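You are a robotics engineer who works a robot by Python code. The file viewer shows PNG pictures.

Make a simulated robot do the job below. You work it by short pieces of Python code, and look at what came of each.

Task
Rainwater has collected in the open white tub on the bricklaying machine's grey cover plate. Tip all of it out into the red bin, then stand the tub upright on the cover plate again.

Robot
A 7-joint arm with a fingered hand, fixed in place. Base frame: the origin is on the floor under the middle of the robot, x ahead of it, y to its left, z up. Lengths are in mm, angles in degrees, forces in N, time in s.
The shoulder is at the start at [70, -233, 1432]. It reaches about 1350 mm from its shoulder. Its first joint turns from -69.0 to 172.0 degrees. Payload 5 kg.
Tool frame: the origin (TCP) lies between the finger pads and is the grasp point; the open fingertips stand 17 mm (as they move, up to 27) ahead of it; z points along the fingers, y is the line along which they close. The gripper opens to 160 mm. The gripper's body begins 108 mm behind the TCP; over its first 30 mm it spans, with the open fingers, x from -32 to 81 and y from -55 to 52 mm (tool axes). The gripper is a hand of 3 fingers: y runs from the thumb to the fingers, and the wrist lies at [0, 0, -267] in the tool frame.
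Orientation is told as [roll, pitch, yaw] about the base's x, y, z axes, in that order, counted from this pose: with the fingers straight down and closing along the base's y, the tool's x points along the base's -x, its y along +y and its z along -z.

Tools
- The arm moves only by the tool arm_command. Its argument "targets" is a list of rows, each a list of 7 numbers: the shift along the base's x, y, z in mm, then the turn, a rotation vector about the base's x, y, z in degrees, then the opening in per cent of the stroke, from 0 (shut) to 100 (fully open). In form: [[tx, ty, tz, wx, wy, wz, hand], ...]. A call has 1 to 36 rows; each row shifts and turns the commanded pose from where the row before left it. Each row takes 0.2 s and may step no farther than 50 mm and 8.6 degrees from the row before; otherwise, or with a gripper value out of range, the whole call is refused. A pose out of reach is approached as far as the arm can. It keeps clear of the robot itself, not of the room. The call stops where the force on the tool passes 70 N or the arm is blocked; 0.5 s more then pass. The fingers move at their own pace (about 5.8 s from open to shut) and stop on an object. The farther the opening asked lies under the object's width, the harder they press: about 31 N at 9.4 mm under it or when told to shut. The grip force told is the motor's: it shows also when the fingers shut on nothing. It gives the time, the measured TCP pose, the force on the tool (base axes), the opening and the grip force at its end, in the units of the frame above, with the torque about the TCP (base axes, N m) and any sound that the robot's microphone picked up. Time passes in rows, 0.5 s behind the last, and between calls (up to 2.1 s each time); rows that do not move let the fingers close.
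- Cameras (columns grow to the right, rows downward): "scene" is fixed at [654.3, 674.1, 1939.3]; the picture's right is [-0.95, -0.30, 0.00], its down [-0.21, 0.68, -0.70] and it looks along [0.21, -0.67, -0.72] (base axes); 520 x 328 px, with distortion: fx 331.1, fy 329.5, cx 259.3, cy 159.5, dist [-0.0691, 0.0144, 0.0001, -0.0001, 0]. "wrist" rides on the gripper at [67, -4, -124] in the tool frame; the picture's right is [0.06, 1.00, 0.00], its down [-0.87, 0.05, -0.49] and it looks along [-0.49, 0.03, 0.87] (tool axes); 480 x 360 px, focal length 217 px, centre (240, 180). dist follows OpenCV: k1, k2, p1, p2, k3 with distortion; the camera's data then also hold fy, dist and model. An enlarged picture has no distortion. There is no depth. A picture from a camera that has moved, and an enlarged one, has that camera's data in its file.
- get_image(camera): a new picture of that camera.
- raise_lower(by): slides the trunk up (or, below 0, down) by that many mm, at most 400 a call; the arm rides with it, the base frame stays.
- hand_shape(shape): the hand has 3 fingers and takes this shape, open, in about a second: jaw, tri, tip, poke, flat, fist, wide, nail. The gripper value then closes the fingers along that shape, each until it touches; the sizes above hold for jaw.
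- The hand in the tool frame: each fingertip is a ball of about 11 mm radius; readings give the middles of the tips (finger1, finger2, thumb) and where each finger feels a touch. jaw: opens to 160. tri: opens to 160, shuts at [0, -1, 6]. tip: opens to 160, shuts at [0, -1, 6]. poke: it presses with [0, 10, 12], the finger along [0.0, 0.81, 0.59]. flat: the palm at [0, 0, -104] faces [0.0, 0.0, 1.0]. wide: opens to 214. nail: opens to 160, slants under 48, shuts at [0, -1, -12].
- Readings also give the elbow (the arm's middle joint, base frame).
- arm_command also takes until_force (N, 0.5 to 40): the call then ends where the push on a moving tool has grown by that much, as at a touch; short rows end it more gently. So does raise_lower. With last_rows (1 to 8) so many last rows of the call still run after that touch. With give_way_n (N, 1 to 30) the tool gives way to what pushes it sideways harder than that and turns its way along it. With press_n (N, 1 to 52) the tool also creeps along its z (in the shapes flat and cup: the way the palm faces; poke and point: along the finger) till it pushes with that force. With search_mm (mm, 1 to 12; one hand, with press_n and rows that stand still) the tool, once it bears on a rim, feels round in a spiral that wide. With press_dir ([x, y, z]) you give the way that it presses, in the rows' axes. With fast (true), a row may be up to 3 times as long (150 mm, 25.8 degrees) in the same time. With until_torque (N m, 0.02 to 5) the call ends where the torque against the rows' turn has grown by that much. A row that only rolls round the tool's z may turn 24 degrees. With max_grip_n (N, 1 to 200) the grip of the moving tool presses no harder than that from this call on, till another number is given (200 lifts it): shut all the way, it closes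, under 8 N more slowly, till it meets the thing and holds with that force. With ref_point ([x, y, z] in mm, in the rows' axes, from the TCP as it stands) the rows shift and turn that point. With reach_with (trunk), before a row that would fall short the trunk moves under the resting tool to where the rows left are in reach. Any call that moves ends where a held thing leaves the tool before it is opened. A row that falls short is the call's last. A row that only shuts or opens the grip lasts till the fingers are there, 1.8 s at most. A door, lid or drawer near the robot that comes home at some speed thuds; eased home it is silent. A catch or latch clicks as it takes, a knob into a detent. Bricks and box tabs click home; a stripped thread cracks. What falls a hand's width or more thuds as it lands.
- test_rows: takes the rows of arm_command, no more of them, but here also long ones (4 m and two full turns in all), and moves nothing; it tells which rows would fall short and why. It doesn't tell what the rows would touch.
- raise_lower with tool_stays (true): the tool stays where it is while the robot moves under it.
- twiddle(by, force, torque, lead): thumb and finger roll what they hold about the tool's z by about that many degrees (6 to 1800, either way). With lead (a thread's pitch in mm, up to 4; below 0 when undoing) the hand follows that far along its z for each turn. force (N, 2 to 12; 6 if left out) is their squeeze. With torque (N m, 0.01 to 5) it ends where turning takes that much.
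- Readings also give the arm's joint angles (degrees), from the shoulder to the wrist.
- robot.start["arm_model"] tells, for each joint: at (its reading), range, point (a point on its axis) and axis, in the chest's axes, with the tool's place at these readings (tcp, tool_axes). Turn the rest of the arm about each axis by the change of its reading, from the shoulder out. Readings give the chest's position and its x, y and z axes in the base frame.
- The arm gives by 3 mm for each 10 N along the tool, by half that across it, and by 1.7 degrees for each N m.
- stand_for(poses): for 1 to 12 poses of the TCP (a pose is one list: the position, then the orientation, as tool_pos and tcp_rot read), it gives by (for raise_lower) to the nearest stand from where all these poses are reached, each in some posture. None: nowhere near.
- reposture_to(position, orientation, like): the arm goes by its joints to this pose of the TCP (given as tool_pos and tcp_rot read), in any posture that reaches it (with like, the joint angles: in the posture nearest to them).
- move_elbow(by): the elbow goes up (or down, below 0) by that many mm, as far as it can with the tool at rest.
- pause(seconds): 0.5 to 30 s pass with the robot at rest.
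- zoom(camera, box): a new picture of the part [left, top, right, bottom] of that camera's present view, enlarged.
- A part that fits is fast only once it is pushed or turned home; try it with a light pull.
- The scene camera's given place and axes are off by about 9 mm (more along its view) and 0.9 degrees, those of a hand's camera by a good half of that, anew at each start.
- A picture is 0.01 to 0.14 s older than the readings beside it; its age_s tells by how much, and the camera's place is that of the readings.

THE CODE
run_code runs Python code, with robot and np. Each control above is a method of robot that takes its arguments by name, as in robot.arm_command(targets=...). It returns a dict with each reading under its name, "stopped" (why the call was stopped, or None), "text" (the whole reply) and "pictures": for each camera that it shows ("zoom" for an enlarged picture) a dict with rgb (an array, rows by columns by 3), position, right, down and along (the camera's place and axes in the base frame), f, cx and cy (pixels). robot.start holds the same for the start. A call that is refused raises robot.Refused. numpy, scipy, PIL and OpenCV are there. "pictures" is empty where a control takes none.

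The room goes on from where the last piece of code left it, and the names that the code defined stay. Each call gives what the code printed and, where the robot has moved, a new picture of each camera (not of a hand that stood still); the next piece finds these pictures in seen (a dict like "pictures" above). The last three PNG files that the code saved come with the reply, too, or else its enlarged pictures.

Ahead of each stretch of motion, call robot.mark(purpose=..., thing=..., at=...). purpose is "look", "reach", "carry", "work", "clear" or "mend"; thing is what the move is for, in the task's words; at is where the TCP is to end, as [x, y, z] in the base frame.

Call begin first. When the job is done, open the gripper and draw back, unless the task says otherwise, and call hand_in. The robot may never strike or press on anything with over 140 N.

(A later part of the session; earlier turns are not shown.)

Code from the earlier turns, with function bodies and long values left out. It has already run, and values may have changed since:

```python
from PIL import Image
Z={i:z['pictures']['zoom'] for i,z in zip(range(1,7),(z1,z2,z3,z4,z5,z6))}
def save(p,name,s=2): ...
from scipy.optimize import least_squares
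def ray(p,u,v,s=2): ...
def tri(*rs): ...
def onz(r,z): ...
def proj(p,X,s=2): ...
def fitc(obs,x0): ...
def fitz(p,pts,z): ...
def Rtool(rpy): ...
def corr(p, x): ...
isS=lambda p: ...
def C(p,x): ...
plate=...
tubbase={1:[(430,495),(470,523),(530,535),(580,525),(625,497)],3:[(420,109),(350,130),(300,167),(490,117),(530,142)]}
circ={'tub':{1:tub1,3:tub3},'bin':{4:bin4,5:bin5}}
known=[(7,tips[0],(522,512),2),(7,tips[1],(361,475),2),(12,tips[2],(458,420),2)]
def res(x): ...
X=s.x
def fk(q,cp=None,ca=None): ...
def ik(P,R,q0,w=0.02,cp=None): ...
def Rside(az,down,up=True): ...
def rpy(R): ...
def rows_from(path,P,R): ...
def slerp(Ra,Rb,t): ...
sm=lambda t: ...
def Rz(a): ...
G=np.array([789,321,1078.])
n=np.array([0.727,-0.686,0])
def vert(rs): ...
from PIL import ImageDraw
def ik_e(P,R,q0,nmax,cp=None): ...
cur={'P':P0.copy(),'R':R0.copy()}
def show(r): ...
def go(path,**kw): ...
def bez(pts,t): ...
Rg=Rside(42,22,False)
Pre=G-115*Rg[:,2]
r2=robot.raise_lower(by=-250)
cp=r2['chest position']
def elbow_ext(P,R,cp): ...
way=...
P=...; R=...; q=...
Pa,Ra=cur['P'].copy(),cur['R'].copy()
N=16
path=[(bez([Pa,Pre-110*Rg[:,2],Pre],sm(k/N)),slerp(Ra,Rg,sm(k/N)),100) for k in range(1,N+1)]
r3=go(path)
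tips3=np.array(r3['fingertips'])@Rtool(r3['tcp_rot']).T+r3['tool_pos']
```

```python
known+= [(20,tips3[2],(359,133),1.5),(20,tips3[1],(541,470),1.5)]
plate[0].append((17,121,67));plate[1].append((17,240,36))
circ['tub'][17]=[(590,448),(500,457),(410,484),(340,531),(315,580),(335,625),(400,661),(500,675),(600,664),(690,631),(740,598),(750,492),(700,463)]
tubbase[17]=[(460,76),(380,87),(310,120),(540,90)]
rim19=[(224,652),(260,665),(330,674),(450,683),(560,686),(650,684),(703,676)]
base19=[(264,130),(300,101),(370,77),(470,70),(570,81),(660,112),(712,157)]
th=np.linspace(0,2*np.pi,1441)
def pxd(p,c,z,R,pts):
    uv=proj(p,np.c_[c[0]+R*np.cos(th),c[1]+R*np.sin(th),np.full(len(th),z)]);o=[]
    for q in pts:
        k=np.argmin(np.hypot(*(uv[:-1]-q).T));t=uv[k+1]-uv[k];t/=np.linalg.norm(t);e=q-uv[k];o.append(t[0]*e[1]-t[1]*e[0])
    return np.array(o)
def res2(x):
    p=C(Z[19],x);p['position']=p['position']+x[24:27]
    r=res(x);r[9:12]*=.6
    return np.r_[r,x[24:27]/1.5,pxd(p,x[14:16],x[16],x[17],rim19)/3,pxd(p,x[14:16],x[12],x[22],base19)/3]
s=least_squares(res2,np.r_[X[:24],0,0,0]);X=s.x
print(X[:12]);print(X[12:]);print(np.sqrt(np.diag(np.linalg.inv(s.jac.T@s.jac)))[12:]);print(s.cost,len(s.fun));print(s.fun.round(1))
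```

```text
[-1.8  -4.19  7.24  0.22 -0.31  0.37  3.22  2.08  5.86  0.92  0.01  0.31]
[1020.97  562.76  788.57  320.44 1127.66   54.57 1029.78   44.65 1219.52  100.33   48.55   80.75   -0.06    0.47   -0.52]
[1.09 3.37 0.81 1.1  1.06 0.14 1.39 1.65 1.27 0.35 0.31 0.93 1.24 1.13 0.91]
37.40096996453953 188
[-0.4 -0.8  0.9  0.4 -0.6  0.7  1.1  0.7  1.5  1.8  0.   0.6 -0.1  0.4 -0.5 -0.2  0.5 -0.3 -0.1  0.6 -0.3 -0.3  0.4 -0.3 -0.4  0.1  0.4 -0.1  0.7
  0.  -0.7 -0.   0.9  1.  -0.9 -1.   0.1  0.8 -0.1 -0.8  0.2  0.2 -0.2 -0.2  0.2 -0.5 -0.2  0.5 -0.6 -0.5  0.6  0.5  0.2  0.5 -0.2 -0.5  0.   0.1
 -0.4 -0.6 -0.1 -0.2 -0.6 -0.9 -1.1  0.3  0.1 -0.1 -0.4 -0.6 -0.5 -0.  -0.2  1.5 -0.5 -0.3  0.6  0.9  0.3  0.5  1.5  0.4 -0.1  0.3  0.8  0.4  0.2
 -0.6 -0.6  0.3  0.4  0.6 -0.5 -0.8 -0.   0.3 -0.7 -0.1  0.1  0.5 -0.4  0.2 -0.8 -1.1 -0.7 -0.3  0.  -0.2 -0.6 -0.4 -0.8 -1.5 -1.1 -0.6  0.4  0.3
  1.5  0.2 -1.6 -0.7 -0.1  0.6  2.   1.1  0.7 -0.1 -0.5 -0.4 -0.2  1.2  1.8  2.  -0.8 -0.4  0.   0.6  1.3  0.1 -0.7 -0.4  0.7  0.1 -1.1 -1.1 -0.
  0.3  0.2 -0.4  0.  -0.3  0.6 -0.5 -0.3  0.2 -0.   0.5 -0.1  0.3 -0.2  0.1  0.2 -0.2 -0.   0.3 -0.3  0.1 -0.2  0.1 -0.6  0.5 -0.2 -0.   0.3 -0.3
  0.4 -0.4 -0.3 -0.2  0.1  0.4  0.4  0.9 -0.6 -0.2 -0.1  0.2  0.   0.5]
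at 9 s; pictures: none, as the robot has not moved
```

```python
G=np.array([789.5,320.3,1078.])
Pa=cur['P'].copy();N=8
path=[(Pa+(G-Pa)*sm(k/N),Rg,100-20*k/N) for k in range(1,N+1)]+[(G,Rg,0)]*2
robot.mark(purpose='reach',thing='white tub',at=[float(v) for v in G])
r4=go(path,max_grip_n=25)
save(robot.zoom(camera='scene',box=[205,230,345,322])['pictures']['zoom'],'b.png')
```

```text
t: 12.9
tool_pos: [789.8, 321.8, 1077.9]
tcp_rot: [0.1, -68.1, 41.9]
contact_force: [2.1, -1.3, -0.8]
mean force: [1.8, -0.89, -0.41]
wrist_torque: [0.01, 0.07, 0.04]
gripper_width: 92.5
grasp_force: 25.4
shape: jaw
fingertips: [[14.7, 55.2, 6.2], [-14.9, 55.0, 6.0], [0.1, -62.4, 4.2]]
touch: [[14.3, 48.1, 6.9], [-14.5, 47.8, 4.1], [-0.6, -53.9, -3.7]]
joint angles: [113.2, 11.1, -108.6, 112.5, -28.4, -41.5, 47.9]
elbow: [587.3, -306.4, 1390.9]
joints allow a turn about the tool's z of: [190.0, -160.0]
trunk travel left (down, up): [-571.0, 369.0]
chest position: [6.4, -2.2, 1181.2]
chest axes: [[1.0, -0.0001, -0.005], [0.0001, 1.0, 0.0017], [0.005, -0.0017, 1.0]]
stops so far: 1
cmd [ 789.5  320.3 1078. ] [ -0. -68.  42.] elbow n 637.1574999999999
at 13 s; pictures: scene, wrist, b.png
```

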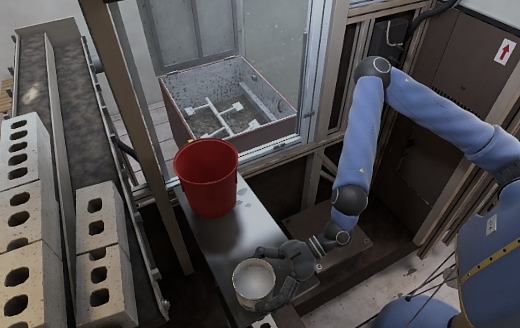

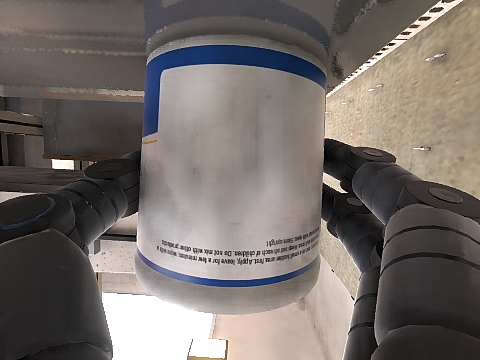

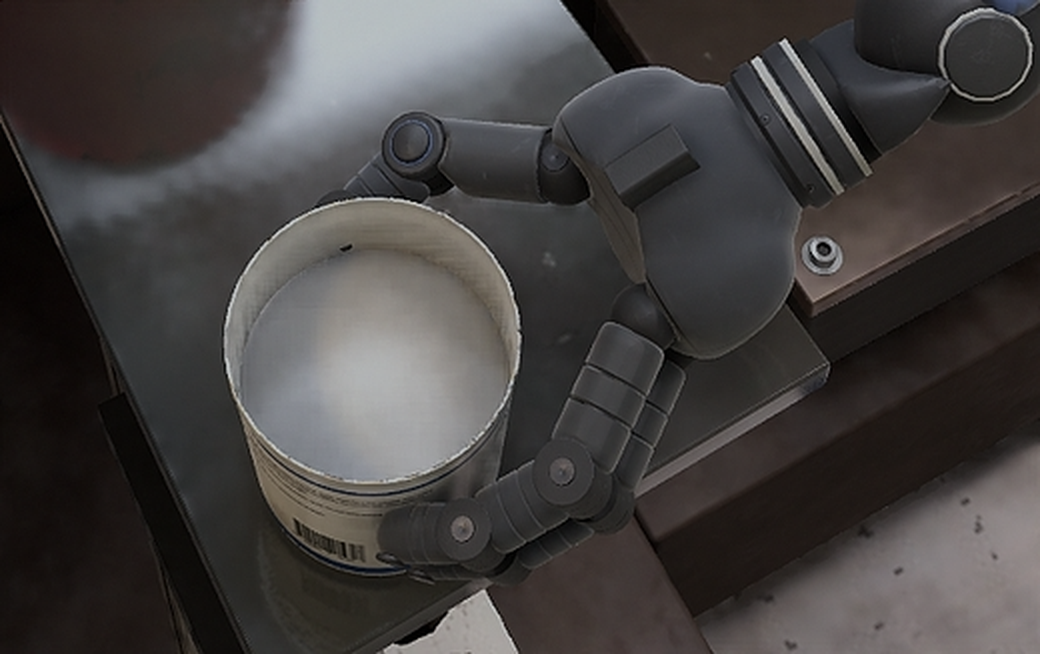

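```python
pz=robot.zoom(camera='scene',box=[205,230,345,322])['pictures']['zoom']
rimc,_=fitz(C(pz,X),[(370,197),(300,215),(250,262),(224,345),(245,420),(300,466),(370,483),(450,460),(503,402),(522,330),(500,260),(440,210)],X[16]);print(rimc)
Pg,Rgm=np.array(r4['tool_pos']),Rtool(r4['tcp_rot'])
ct=Rgm.T@(np.array([rimc[0],rimc[1],X[16]])-Pg);ut=Rgm.T@[0,0,1];print(ct,ut)
Ht=X[16]-X[12];e1=np.cross(ut,[0,1,0]);e1/=np.linalg.norm(e1);e2=np.cross(ut,e1)
a_=np.linspace(0,2*np.pi,48,endpoint=False)
body=[(ct-ut*Ht*h+(54.6-6*h)*(e1*np.cos(a)+e2*np.sin(a)),0) for h in np.linspace(0,1,12) for a in a_]
body+=[(ct-ut*Ht+rr*(e1*np.cos(a)+e2*np.sin(a)),0) for rr in (0,15,30,40) for a in a_]
def seg(a,b,r): return [(np.array(a)+(np.array(b)-a)*t,r) for t in np.linspace(0,1,8)]
body+=seg([0,-62,5],[0,-72,-50],15)+seg([0,-72,-50],[0,-40,-105],16)+seg([0,-25,-135],[0,25,-135],38)+seg([0,0,-150],[0,0,-280],45)+seg([67,-4,-130],[75,-4,-150],22)
for x in (-15,15): body+=seg([x,55,5],[x,70,-50],15)+seg([x,70,-50],[x,40,-105],16)
BP=np.array([b[0] for b in body]);BR=np.array([b[1] for b in body])
B=np.array([X[18],X[19],X[20]]);RB=X[21]
def clear(P,R):
    W=BP@R.T+P-B; return (np.hypot(np.hypot(W[:,0],W[:,1])-RB+3,W[:,2])-BR-3).min()
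def Rp(t): return Rside(8+4*t,22-19*t,False)@Rz(124*t)
def tilt(R): return np.degrees(np.arccos(np.clip((R@ut)[2],-1,1)))
def lipoff(t):
    R=Rp(max(t,.03));u=R@ut;d=np.array([u[0],u[1],0]);d/=np.linalg.norm(d)
    low=-(np.array([0,0,1])-u*u[2]);low/=np.linalg.norm(low)
    return Rp(t)@(ct+54.6*R.T@low),d
from scipy.interpolate import PchipInterpolator as PI
hz=PI([0,15,35,50,65,80,95,125],[138,132,108,82,56,42,36,34])
bk=PI([0,35,60,90,125],[45,26,26,22,12])
def pour(t):
    R=Rp(t);l,d=lipoff(t);T=tilt(R)
    return B-bk(T)*d+[0,0,hz(T)]-l,R
for t in np.linspace(0,1,13):
    P,R=pour(t);l,d=lipoff(t);print(round(t,2),round(tilt(R)),P.round(0),np.degrees(np.arctan2(d[1],d[0])).round(0),'clear',round(clear(P,R)),elbow_ext(P,R,cp))
Ps,Rs=pour(0)
way=[(G+[0,0,150],Rg,0),(Ps,Rs,0)]+[(*pour(t),0) for t in np.linspace(0,1,17)[1:]]
print(robot.test_rows(targets=rows_from(way,cur['P'],cur['R']))['text'])
```

```text
[788.5 320.2  54.8]
[-45.41  -0.29 -20.45] [-0.93  0.   -0.37]
0.0 0 [1031.  145. 1308.] -90.0 clear 28 (648, 1592)
0.08 10 [1036.  144. 1315.] -92.0 clear 32 (648, 1591)
0.17 20 [1038.  143. 1319.] -94.0 clear 32 (650, 1591)
0.25 29 [1041.  143. 1319.] -95.0 clear 26 (653, 1589)
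0.33 39 [1043.  144. 1317.] -96.0 clear 19 (655, 1586)
0.42 50 [1044.  143. 1312.] -97.0 clear 20 (658, 1583)
0.5 60 [1046.  140. 1306.] -98.0 clear 22 (663, 1580)
0.58 70 [1046.  134. 1304.] -99.0 clear 19 (668, 1579)
0.67 80 [1046.  126. 1307.] -100.0 clear 15 (675, 1580)
0.75 90 [1046.  115. 1311.] -101.0 clear 16 (682, 1583)
0.83 100 [1044.  102. 1317.] -102.0 clear 20 (689, 1587)
0.92 110 [1042.   88. 1322.] -104.0 clear 27 (697, 1590)
1.0 120 [1040.   73. 1325.] -105.0 clear 34 (706, 1594)
every row is in reach
fingertips at the last pose, as now bent (base frame): [[1052.0, 58.0, 1380.0], [1056.0, 34.0, 1363.0], [1033.0, 108.0, 1274.0]]
at 13 s; pictures: scene, wrist, 046_zoom.png
```

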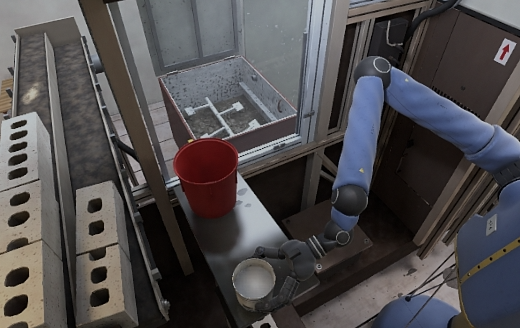

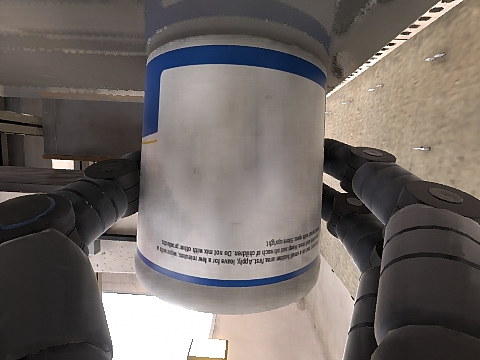

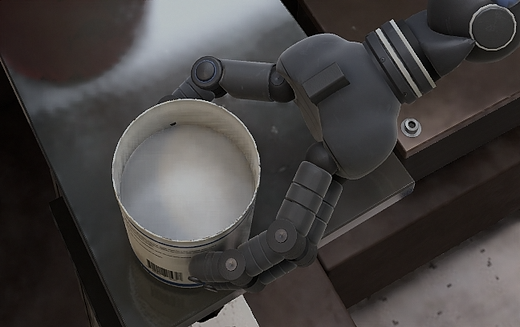

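```python
hz=PI([0,15,35,50,65,80,95,125],[142,134,113,88,63,50,44,34])
Ps,Rs=pour(0)
L=G+[0,0,50];N=7
robot.mark(purpose='carry',thing='white tub',at=[float(v) for v in Ps])
r5=go([(G+(L-G)*sm(k/N),Rg,0) for k in range(1,N+1)])
save(robot.zoom(camera='scene',box=[205,230,345,322])['pictures']['zoom'],'b.png')
```

```text
t: 14.6
tool_pos: [789.9, 322.1, 1127.9]
tcp_rot: [0.0, -68.1, 41.9]
contact_force: [0.3, 0.3, -9.7]
wrist_torque: [0.0, 0.0, 0.01]
gripper_width: 92.1
grasp_force: 24.7
shape: jaw
fingertips: [[14.7, 55.2, 6.2], [-14.9, 55.0, 6.0], [0.4, -61.3, 5.1]]
touch: [[15.1, 47.6, 7.1], [-14.8, 47.5, 3.6], [0.5, -53.6, -3.6]]
joint angles: [116.5, 11.7, -105.9, 112.2, -32.5, -38.1, 51.2]
elbow: [573.0, -312.2, 1418.8]
joints allow a turn about the tool's z of: [170.0, -180.0]
trunk travel left (down, up): [-571.0, 369.0]
chest position: [6.7, -1.7, 1180.9]
chest axes: [[1.0, 0.0, -0.0053], [0.0, 1.0, 0.0014], [0.0053, -0.0014, 1.0]]
stops so far: 1
cmd [ 789.5  320.3 1128. ] [ -0. -68.  42.] elbow n 630.7402
at 15 s; pictures: scene, wrist, b.png
```

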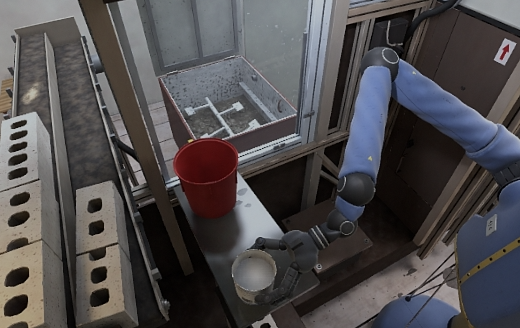

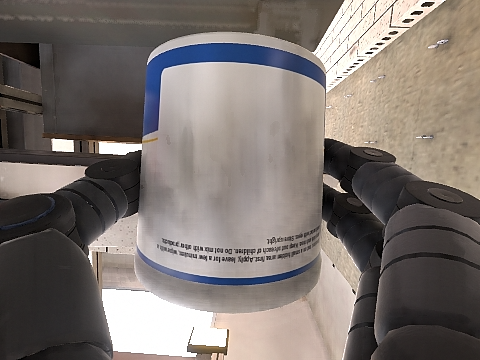

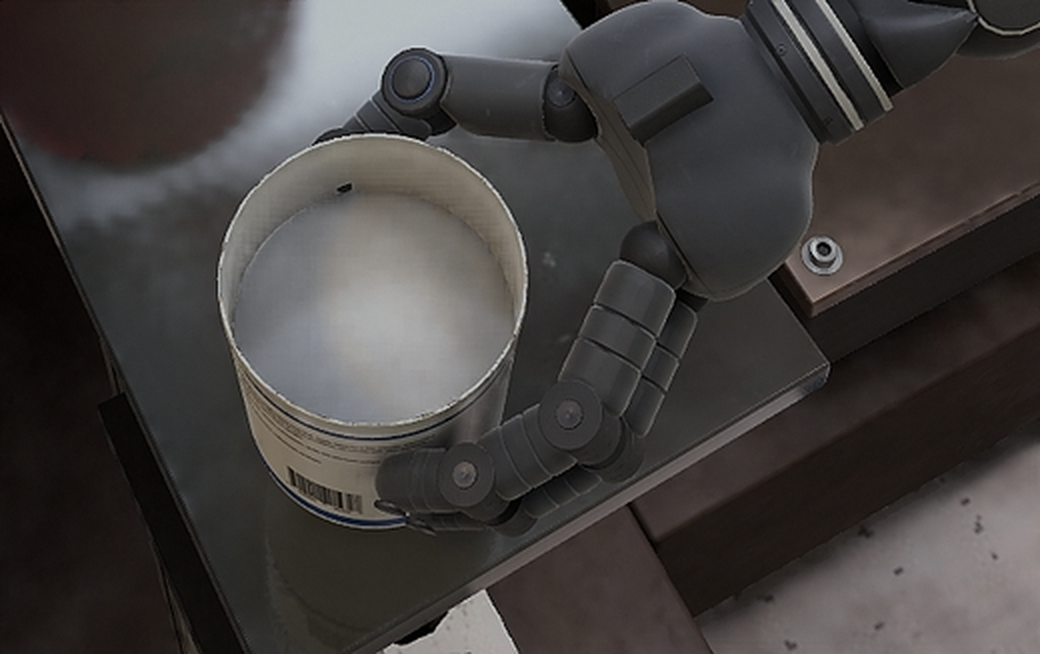

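```python
Pa,Ra=cur['P'].copy(),cur['R'].copy();N=20
path=[(bez([Pa,Pa+[20,-10,120],Ps+[-130,90,0],Ps],sm(k/N)),slerp(Ra,Rs,sm(k/N)),0) for k in range(1,N+1)]
print([round(clear(p,r)) for p,r,g in path])
assert min(clear(p,r) for p,r,g in path)>20
r6=go(path+[path[-1]]*2)
p=robot.zoom(camera='scene',box=[140,115,300,220])['pictures']['zoom'];save(p,'b.png')
```

```text
[192, 189, 184, 177, 170, 161, 149, 134, 118, 102, 87, 75, 53, 36, 28, 30, 31, 32, 32, 32]
t: 20.1
tool_pos: [1030.7, 146.8, 1311.6]
tcp_rot: [-0.3, -68.0, 8.4]
contact_force: [0.2, 0.5, -8.5]
mean force: [-0.1, -0.06, -9.07]
wrist_torque: [0.03, 0.0, 0.0]
gripper_width: 92.1
grasp_force: 25.3
shape: jaw
fingertips: [[14.7, 55.2, 6.2], [-14.9, 55.0, 6.0], [0.4, -61.3, 5.1]]
touch: [[14.7, 48.0, 6.6], [-15.6, 47.7, 3.7], [0.6, -53.5, -3.9]]
joint angles: [125.2, 10.1, -105.9, 84.9, -56.6, -27.8, 65.3]
elbow: [532.3, -294.9, 1495.6]
joints allow a turn about the tool's z of: [310.0, -260.0]
trunk travel left (down, up): [-571.0, 369.0]
chest position: [6.4, -0.8, 1180.0]
chest axes: [[1.0, 0.0, -0.006], [0.0, 1.0, 0.0016], [0.006, -0.0016, 1.0]]
stops so far: 1
cmd [1031.14  144.71 1311.67] [  0. -68.   8.] elbow n 589.2834999999999
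at 20 s; pictures: scene, wrist, b.png
```

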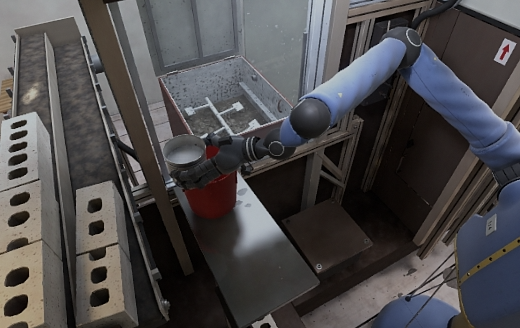

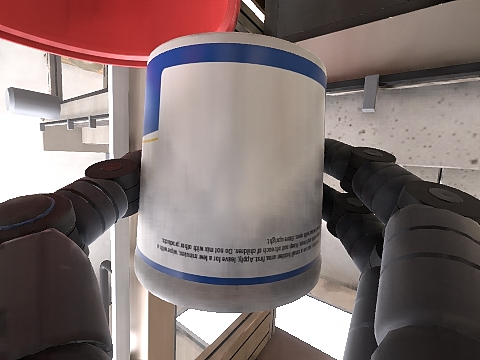

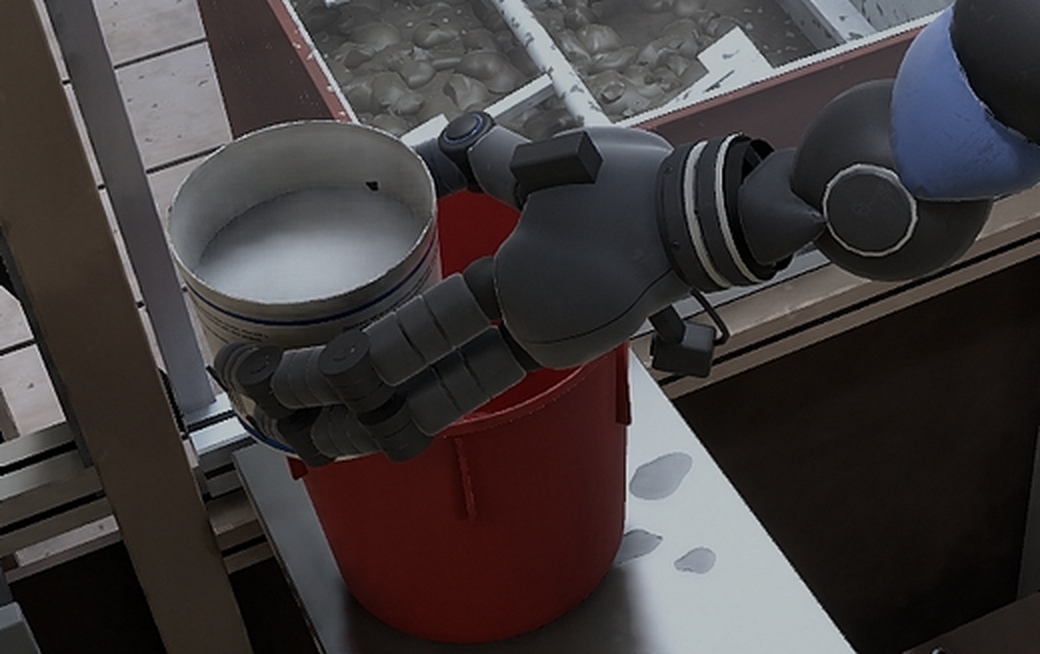

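```python
p=seen['wrist'];im=Image.fromarray(p['rgb']).resize((960,720),Image.LANCZOS);d=ImageDraw.Draw(im)
for u,v in proj(C(p,X),B+RB*np.c_[np.cos(th),np.sin(th),0*th][::16]):
    if abs(u)<2000 and abs(v)<2000: d.ellipse([u-2,v-2,u+2,v+2],fill='lime')
im.save('a.png')
way=[(*pour(t),0) for t in np.linspace(0,1,33)[1:]]
print(robot.test_rows(targets=rows_from(way,cur['P'],cur['R']))['text'])
```

```text
every row is in reach
fingertips at the last pose, as now bent (base frame): [[1052.0, 58.0, 1382.0], [1056.0, 34.0, 1364.0], [1034.0, 109.0, 1276.0]]
at 20 s; pictures: scene, wrist, a.png
```

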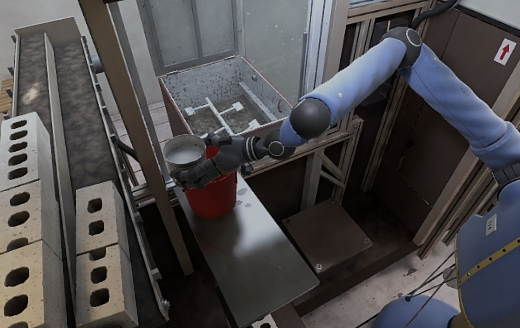

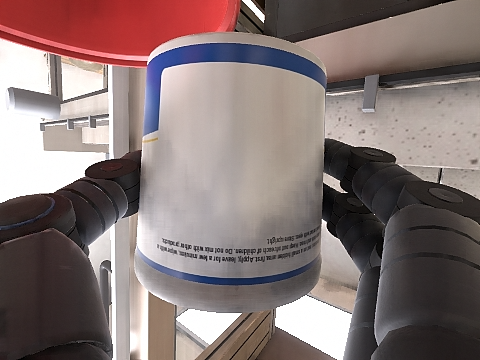

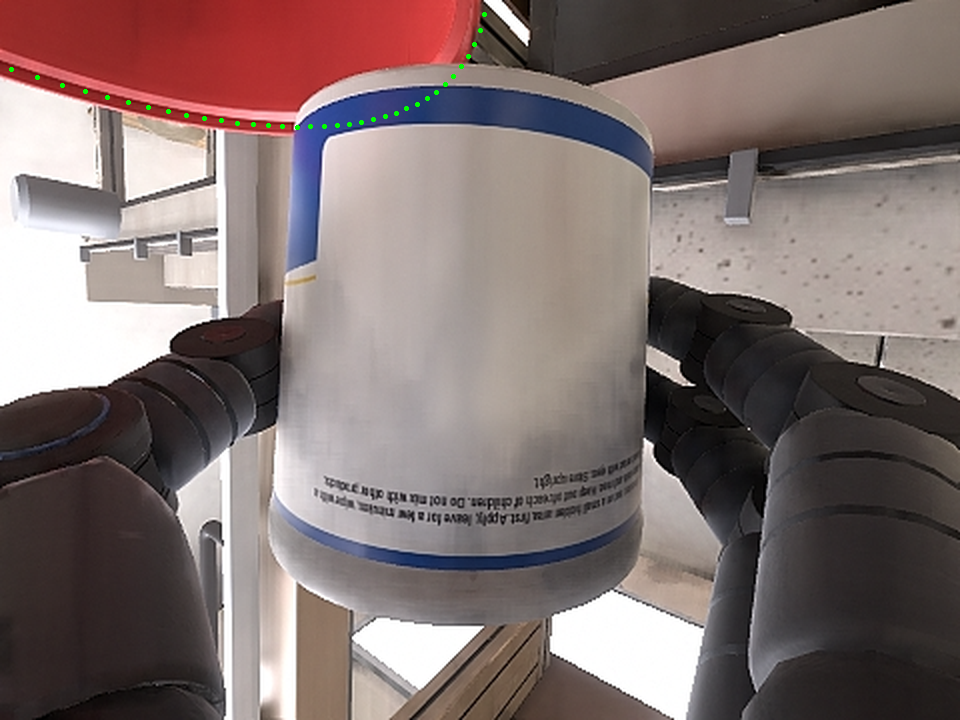

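```python
tt=PI([0,2,9,14,36,56,64,66],[0,.03,.22,.29,.56,.81,.985,1])
robot.mark(purpose='work',thing='rainwater in the white tub',at=[float(v) for v in pour(1)[0]])
r7=go([(*pour(float(tt(k))),0) for k in range(1,37)])
save(robot.zoom(camera='scene',box=[140,115,300,220])['pictures']['zoom'],'b.png')
```

```text
t: 27.6
tool_pos: [1044.8, 136.2, 1311.1]
tcp_rot: [77.8, -20.0, -75.6]
contact_force: [-0.4, 0.1, -9.6]
wrist_torque: [-0.11, 0.02, 0.0]
gripper_width: 91.9
grasp_force: 24.3
shape: jaw
fingertips: [[15.3, 54.7, 6.5], [-14.9, 55.0, 6.0], [-0.2, -63.5, 3.9]]
touch: [[16.3, 46.7, 6.4], [-15.0, 46.6, 3.8], [0.4, -55.4, -5.5]]
joint angles: [111.0, 16.3, -90.4, 88.8, -51.5, -48.0, 117.0]
elbow: [581.9, -354.9, 1373.7]
joints allow a turn about the tool's z of: [220.0, -330.0]
trunk travel left (down, up): [-571.0, 369.0]
chest position: [8.1, -2.6, 1180.7]
chest axes: [[1.0, 0.0001, -0.0063], [-0.0001, 1.0, 0.002], [0.0063, -0.002, 1.0]]
stops so far: 1
cmd [1046.19  136.22 1311.29] [ 77.89 -20.14 -75.53] elbow n 666.5027
at 28 s; pictures: scene, wrist, b.png
```

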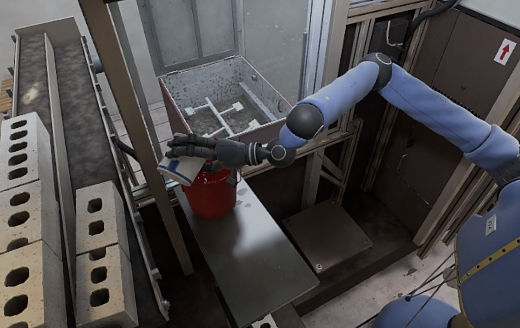

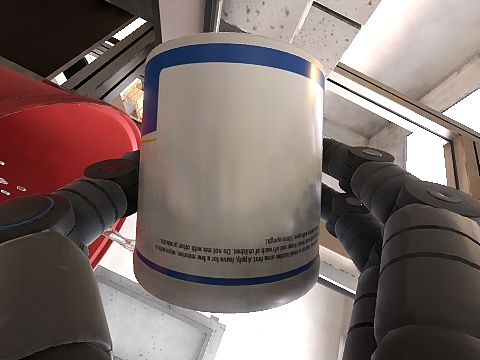

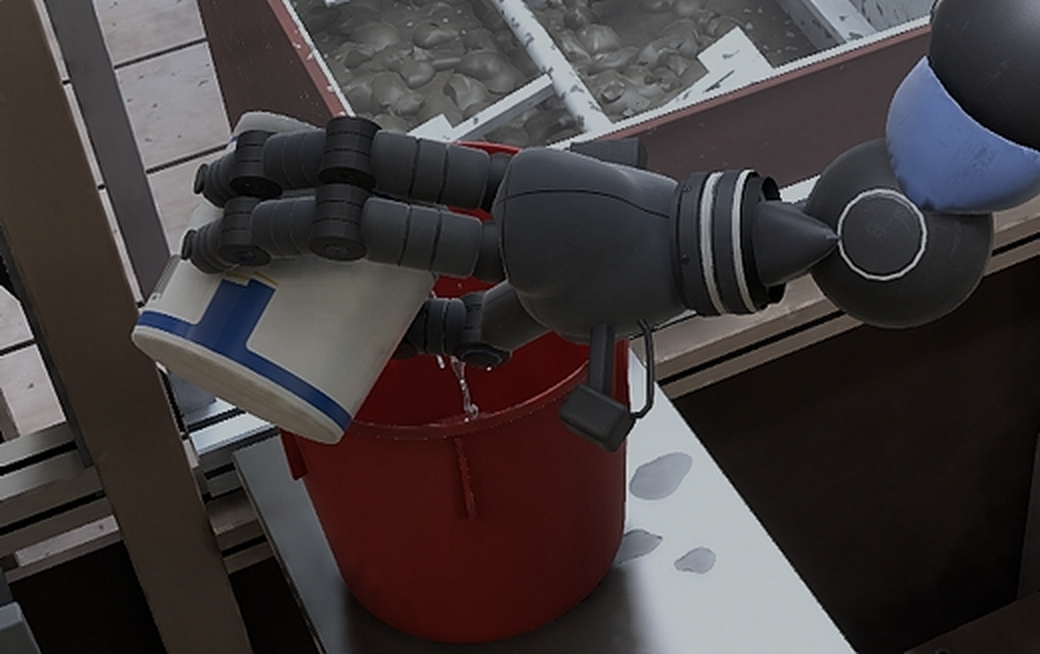

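```python
path=[(*pour(float(tt(k))),0) for k in range(37,67)]
r8=go(path+[path[-1]]*6)
save(robot.zoom(camera='scene',box=[140,115,300,220])['pictures']['zoom'],'b.png')
save(robot.zoom(camera='wrist',box=[0,150,280,360])['pictures']['zoom'],'a.png')
```

```text
t: 37.9
tool_pos: [1038.6, 81.4, 1325.1]
tcp_rot: [86.1, 33.7, -79.9]
contact_force: [0.0, 0.5, -6.4]
mean force: [-0.07, 0.0, -7.78]
wrist_torque: [-0.05, -0.02, -0.01]
gripper_width: 91.9
grasp_force: 25.5
shape: jaw
fingertips: [[15.3, 54.7, 6.5], [-14.9, 55.0, 6.0], [-0.2, -63.5, 3.9]]
touch: [[15.1, 47.4, 7.3], [-15.0, 46.6, 3.1], [-0.7, -55.0, -5.2]]
joint angles: [98.3, 25.6, -77.7, 97.2, -35.0, -56.7, 145.8]
elbow: [584.1, -443.5, 1263.5]
joints allow a turn about the tool's z of: [160.0, -360.0]
the forearm leant on something, up to 36 N
trunk travel left (down, up): [-571.0, 369.0]
chest position: [5.5, 2.8, 1179.7]
chest axes: [[1.0, 0.0002, -0.0052], [-0.0002, 1.0, -0.0027], [0.0052, 0.0027, 1.0]]
hardest press of base, trunk or arm so far: 36 N
stops so far: 1
cmd [1039.72   72.97 1326.92] [ 86.38  33.95 -80.02] elbow n 728.8817
at 39 s; hardest press of base, trunk or arm so far: 36 N; pictures: scene, wrist, b.png, a.png
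```

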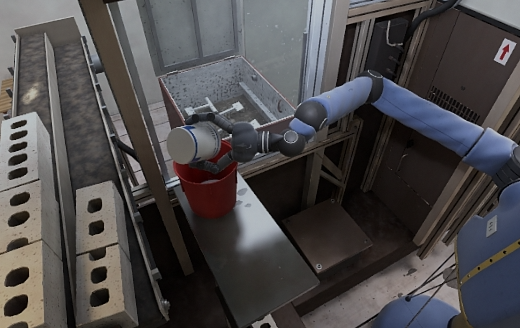

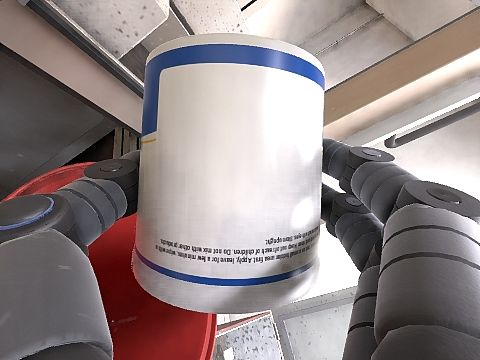

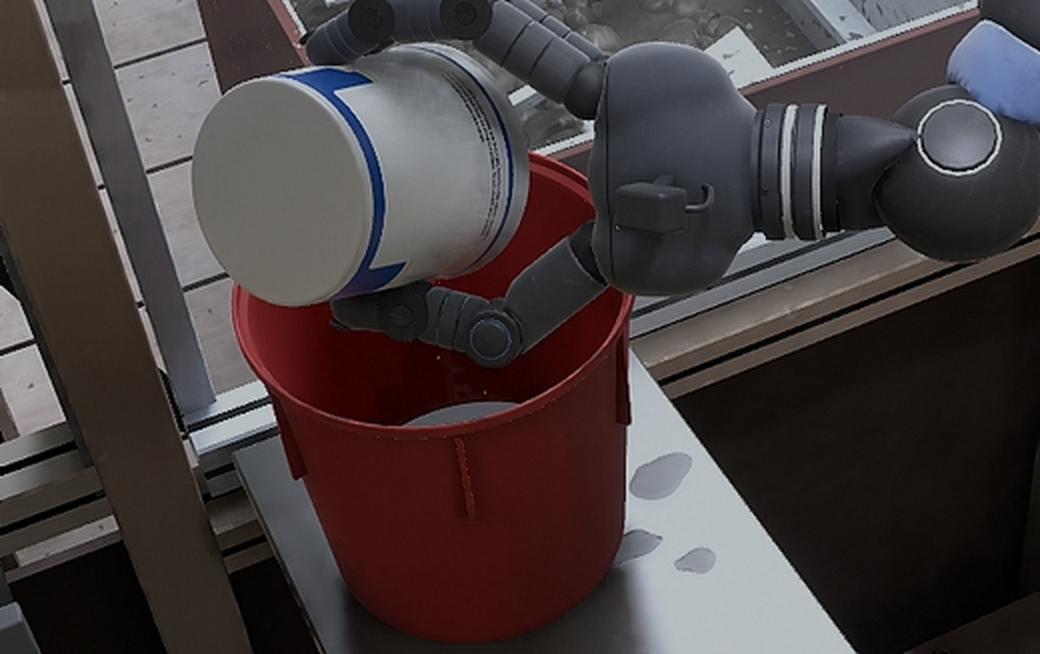

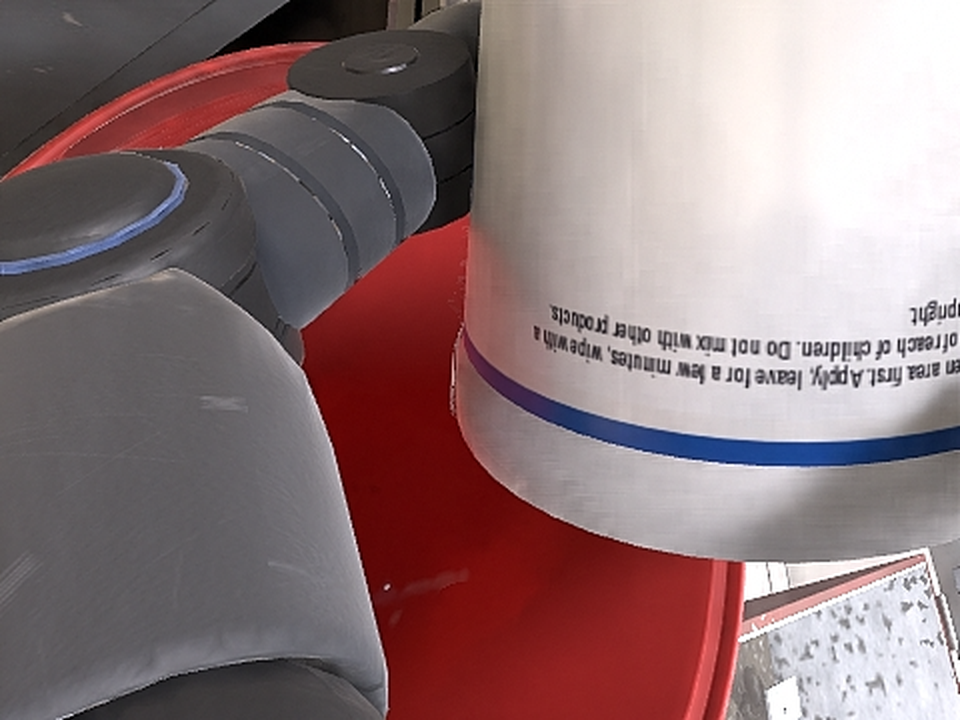

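```python
tb=PI([0,1,4,14,17],[1,.95,.75,.08,0])
robot.mark(purpose='work',thing='white tub',at=[float(v) for v in Ps])
path=[(*pour(float(tb(k))),0) for k in range(1,18)]
r9=go(path+[path[-1]]*2)
pz=robot.zoom(camera='scene',box=[140,115,300,220])['pictures']['zoom'];save(pz,'b.png')
for z in (1025,1035,1045,1055,1065): print(z,np.hypot(*(onz(ray(C(pz,X),480,402),z)-B)[:2]))
```

```text
Traceback (most recent call last):
  File "code29", line 5, in <module>
    r9=go(path+[path[-1]]*2)
  File "code14", line 8, in go
    r=robot.arm_command(targets=rows,**kw)
Refused: row 5 steps farther than a row can; nothing moved
at 39 s; hardest press of base, trunk or arm so far: 38 N; pictures: scene, wrist
```

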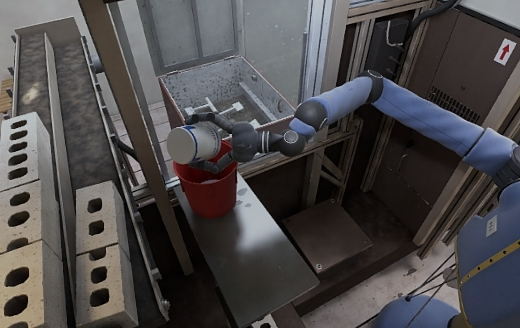

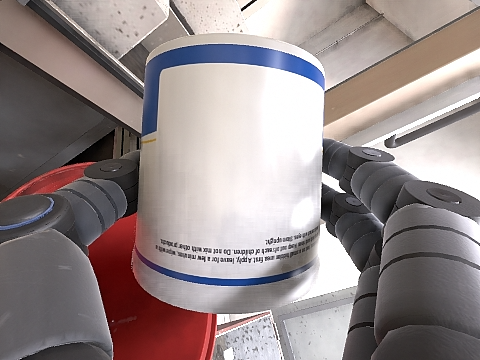

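```python
w=np.array([.7]+[1]*15+[.8,.5,.25]);ts=1-np.cumsum(w)/w.sum()
path=[(*pour(max(float(t),0)),0) for t in ts]
assert max(np.linalg.norm(r[3:6]) for r in rows_from(path,cur['P'],cur['R']))<8.5
r9=go(path)
pz=robot.zoom(camera='scene',box=[140,115,300,220])['pictures']['zoom'];save(pz,'b.png')
for z in (1025,1035,1045,1055,1065): print(z,np.hypot(*(onz(ray(C(pz,X),480,402),z)-B)[:2]))
```

```text
t: 42.8
tool_pos: [1030.6, 146.5, 1312.2]
tcp_rot: [0.6, -67.9, 7.1]
contact_force: [0.0, 0.0, -8.1]
wrist_torque: [0.01, -0.03, -0.01]
gripper_width: 92.0
grasp_force: 25.0
shape: jaw
fingertips: [[15.3, 54.7, 6.5], [-14.9, 55.0, 6.0], [0.9, -61.8, 4.7]]
touch: [[15.1, 48.6, 7.2], [-14.6, 47.6, 4.0], [0.4, -53.1, -4.0]]
joint angles: [125.0, 10.2, -105.5, 84.8, -57.2, -27.9, 65.7]
elbow: [535.7, -296.4, 1492.7]
joints allow a turn about the tool's z of: [310.0, -260.0]
the forearm leant on something, up to 38 N
trunk travel left (down, up): [-571.0, 369.0]
chest position: [6.8, -1.5, 1179.7]
chest axes: [[1.0, 0.0, -0.0058], [0.0, 1.0, 0.0015], [0.0058, -0.0015, 1.0]]
hardest press of base, trunk or arm so far: 38 N
stops so far: 1
cmd [1031.14  144.71 1311.67] [  0. -68.   8.] elbow n 592.7843
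1025 87.4834136358284
1035 78.66303288643996
1045 69.86203025285438
1055 61.08878166938901
1065 52.35724082962864
at 43 s; hardest press of base, trunk or arm so far: 38 N; pictures: scene, wrist, b.png
```

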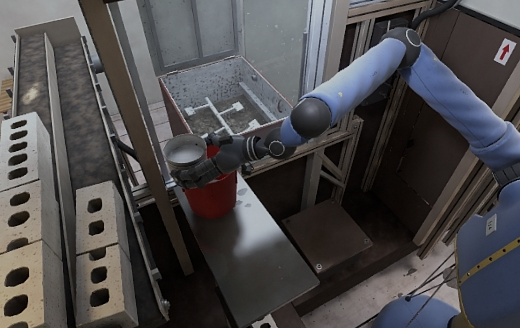

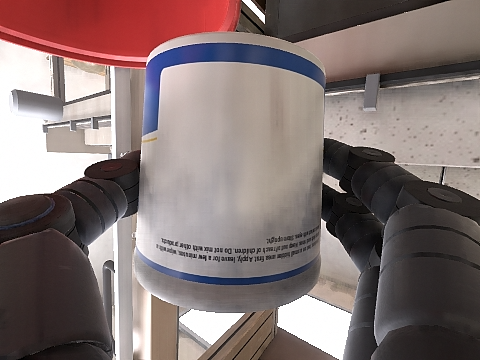

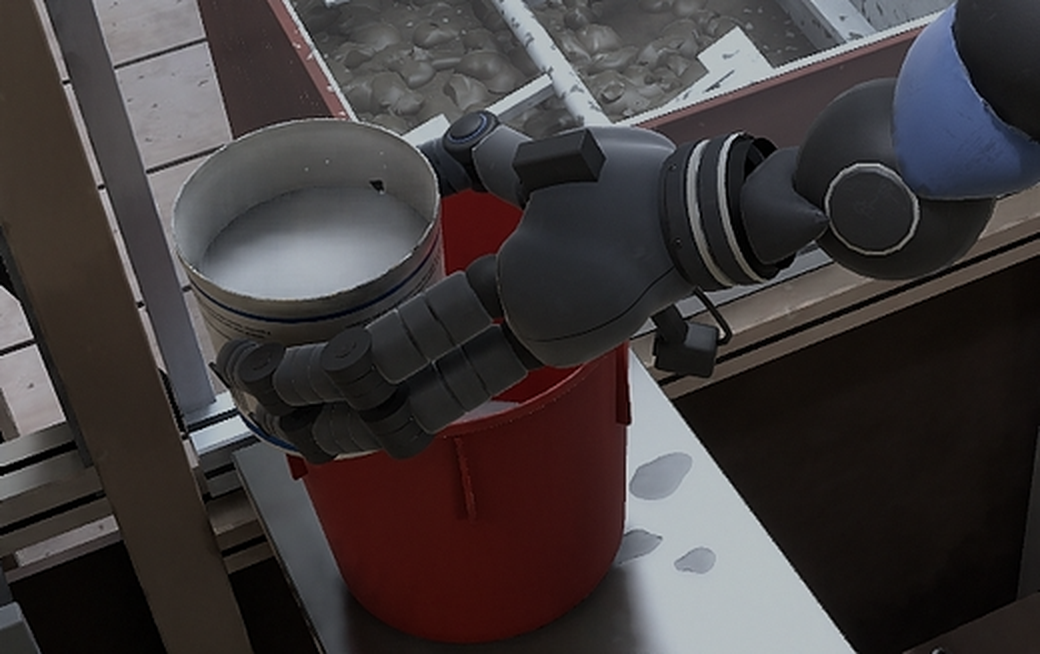

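```python
pa=robot.zoom(camera='scene',box=[158,130,214,172])['pictures']['zoom'];save(pa,'a.png',3)
print(pa['f'])
a=Image.fromarray(r6['pictures']['scene']['rgb']).crop((155,125,220,180)).resize((650,550),Image.BICUBIC) if r6['pictures'] else None
if a:
    b=Image.fromarray(seen['scene']['rgb']).crop((155,125,220,180)).resize((650,550),Image.BICUBIC)
    Image.fromarray(np.hstack([a,b])).save('b.png')
im=Image.fromarray(Z[1]['rgb']).crop((160,35,360,235)).resize((1000,1000),Image.LANCZOS);im.save('c.png')
```

```text
2554.1
at 44 s; hardest press of base, trunk or arm so far: 38 N; pictures: a.png, c.png
```

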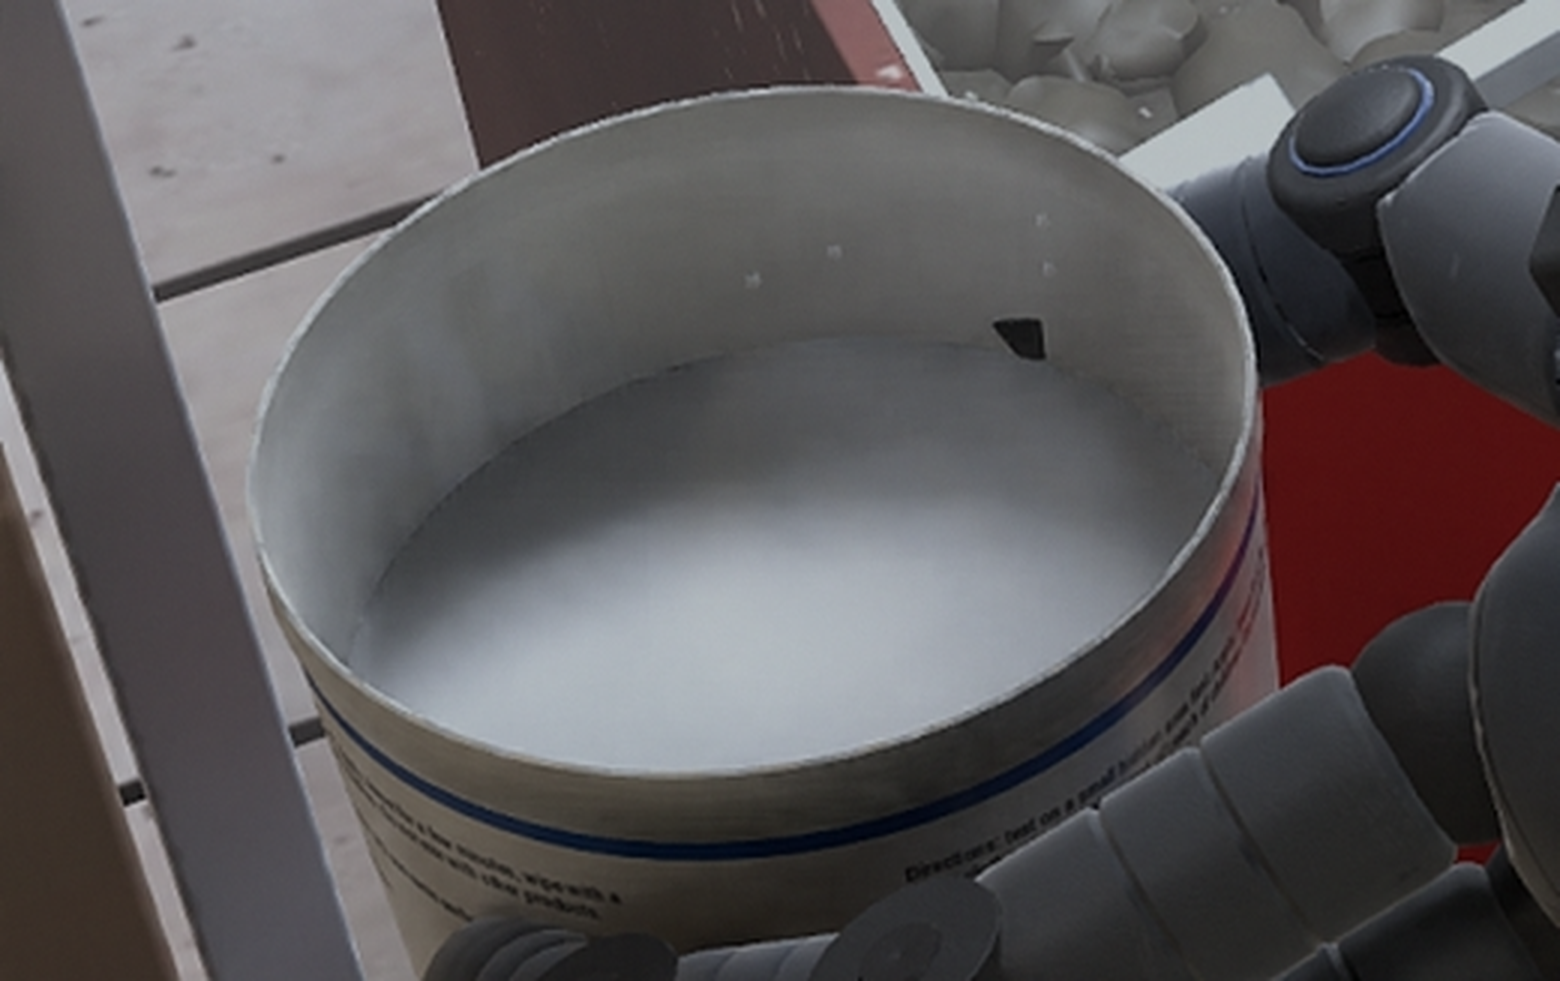

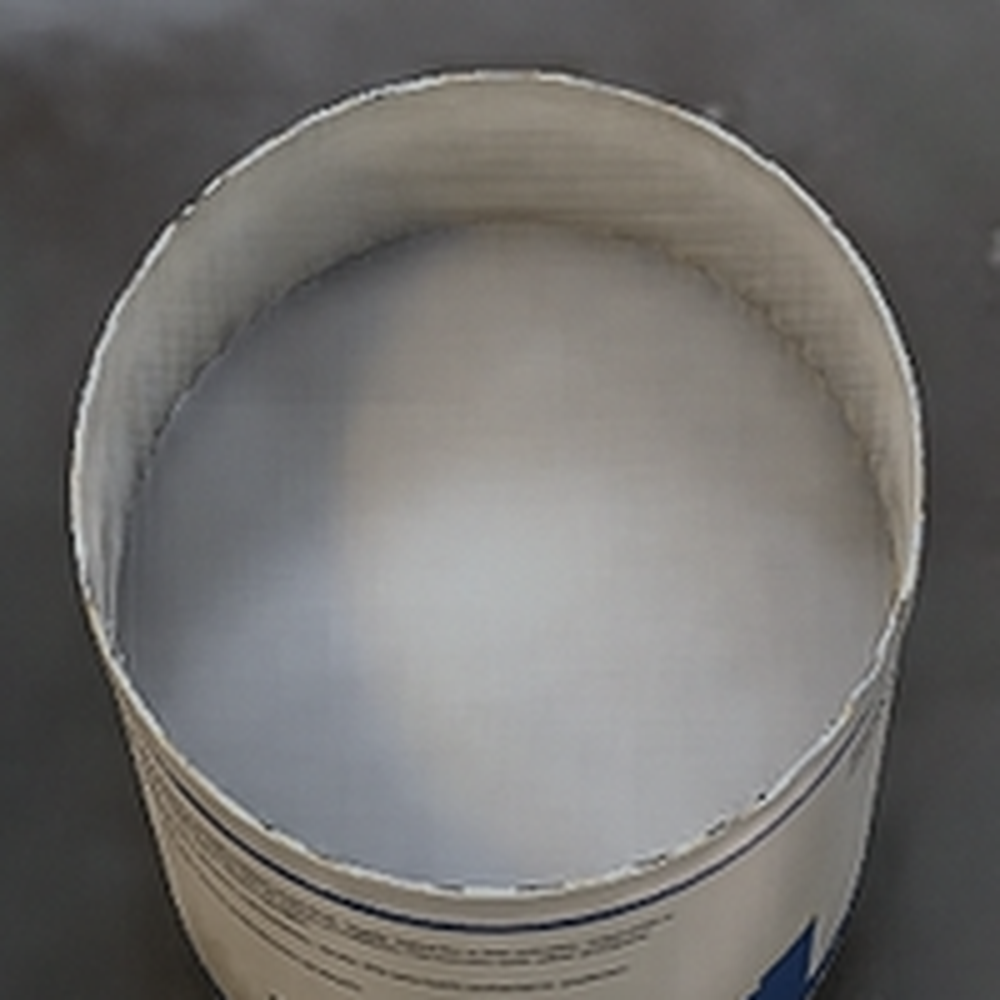

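```python
D=G+[7,-7,0]
Pa,Ra=cur['P'].copy(),cur['R'].copy();N=20;Hh=D+[0,0,10]
path=[(bez([Pa,Pa+[-140,100,0],Hh+[0,0,170],Hh],sm(k/N)),slerp(Ra,Rg,sm(min(1,k/(N-2)))),0) for k in range(1,N+1)]
assert min(clear(p,r) for p,r,g in path)>20
robot.mark(purpose='carry',thing='white tub',at=[float(v) for v in D])
r10=go(path)
if not r10['stopped']:
    r11=go([(Hh-[0,0,1.5*k],Rg,0) for k in range(1,11)],until_force=5)
save(robot.zoom(camera='scene',box=[205,230,345,322])['pictures']['zoom'],'b.png')
```

```text
t: 48.7
tool_pos: [794.4, 314.2, 1088.4]
tcp_rot: [0.4, -68.2, 41.4]
contact_force: [0.4, -0.7, -8.7]
wrist_torque: [0.07, 0.02, 0.01]
gripper_width: 92.0
grasp_force: 24.9
shape: jaw
fingertips: [[15.3, 54.7, 6.5], [-14.9, 55.0, 6.0], [0.9, -61.8, 4.7]]
touch: [[15.1, 48.7, 6.9], [-15.0, 48.3, 3.7], [-0.8, -53.6, -4.6]]
joint angles: [113.6, 12.2, -108.3, 112.7, -28.5, -40.6, 47.7]
elbow: [584.3, -317.4, 1396.1]
joints allow a turn about the tool's z of: [190.0, -170.0]
trunk travel left (down, up): [-571.0, 369.0]
chest position: [5.4, -2.3, 1182.2]
chest axes: [[1.0, 0.0, -0.0053], [0.0, 1.0, 0.0015], [0.0053, -0.0015, 1.0]]
hardest press of base, trunk or arm so far: 38 N
stops so far: 1
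cmd [ 796.5  313.3 1088. ] [ -0. -68.  42.] elbow n 642.5224999999999
t: 51.1
tool_pos: [794.9, 314.3, 1077.9]
tcp_rot: [0.4, -68.1, 41.6]
contact_force: [0.5, 0.9, -3.8]
wrist_torque: [-0.04, 0.05, 0.06]
gripper_width: 91.9
grasp_force: 24.5
shape: jaw
fingertips: [[15.3, 54.7, 6.5], [-14.9, 55.0, 6.0], [0.9, -61.8, 4.7]]
touch: [[14.3, 47.5, 6.8], [-15.4, 48.2, 3.2], [-0.4, -53.5, -3.9]]
joint angles: [112.7, 12.3, -108.5, 112.6, -27.9, -41.1, 46.7]
elbow: [590.3, -318.1, 1385.0]
joints allow a turn about the tool's z of: [190.0, -240.0]
trunk travel left (down, up): [-572.0, 368.0]
chest position: [5.0, -2.3, 1182.2]
chest axes: [[1.0, 0.0, -0.005], [0.0, 1.0, 0.0016], [0.005, -0.0016, 1.0]]
hardest press of base, trunk or arm so far: 38 N
stops so far: 1
stopped in row 10: the force on the tool changed by as much as was asked; the commanded pose now lies on the row's line, as far along as the tool got
cmd [ 794.9  314.3 1077.9] [  0.4 -68.1  41.6] elbow n 647.3647
at 51 s; hardest press of base, trunk or arm so far: 38 N; pictures: scene, wrist, b.png
```

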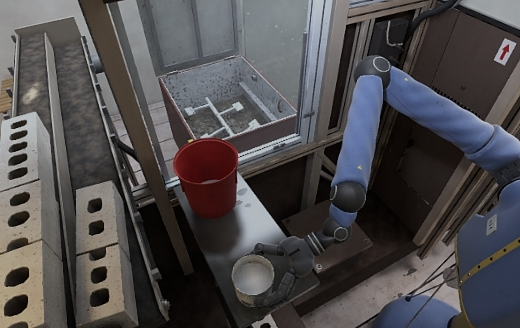

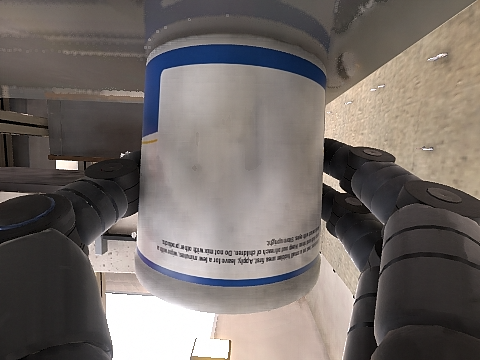

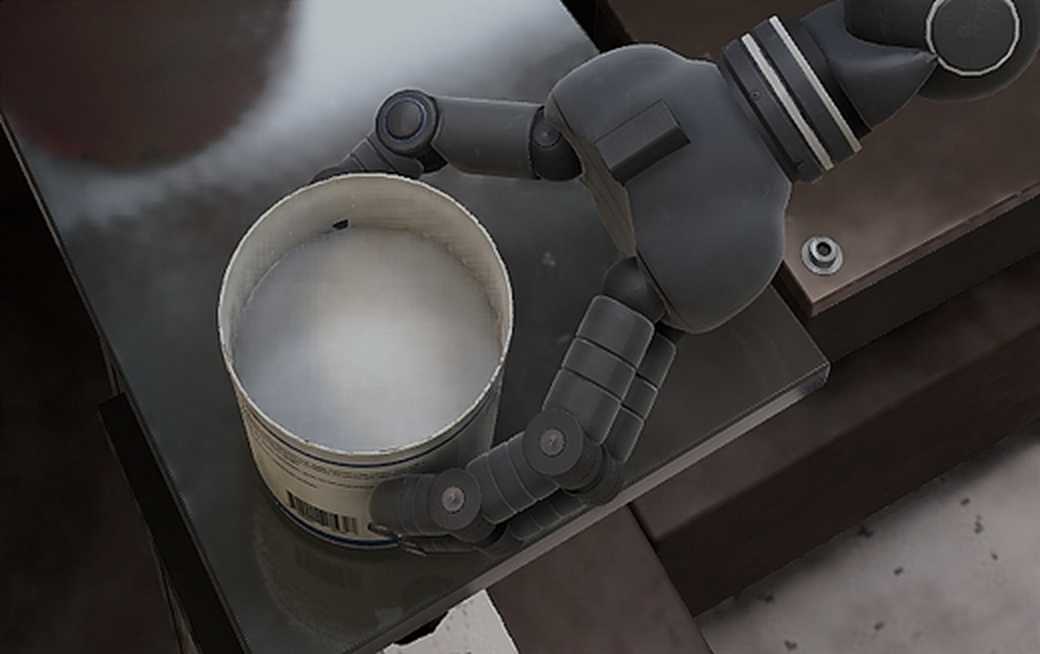

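```python
pn=robot.zoom(camera='scene',box=[214,246,294,326])['pictures']['zoom']
from PIL import ImageOps
a=Image.fromarray(Z[1]['rgb']).crop((160,35,360,235)).resize((700,700),Image.LANCZOS)
b=Image.fromarray(pn['rgb']).crop((156,20,356,220)).resize((700,700),Image.LANCZOS)
ImageOps.autocontrast(Image.fromarray(np.hstack([a,b]))).save('c.png')
```

```text
at 51 s; hardest press of base, trunk or arm so far: 38 N; pictures: c.png
```

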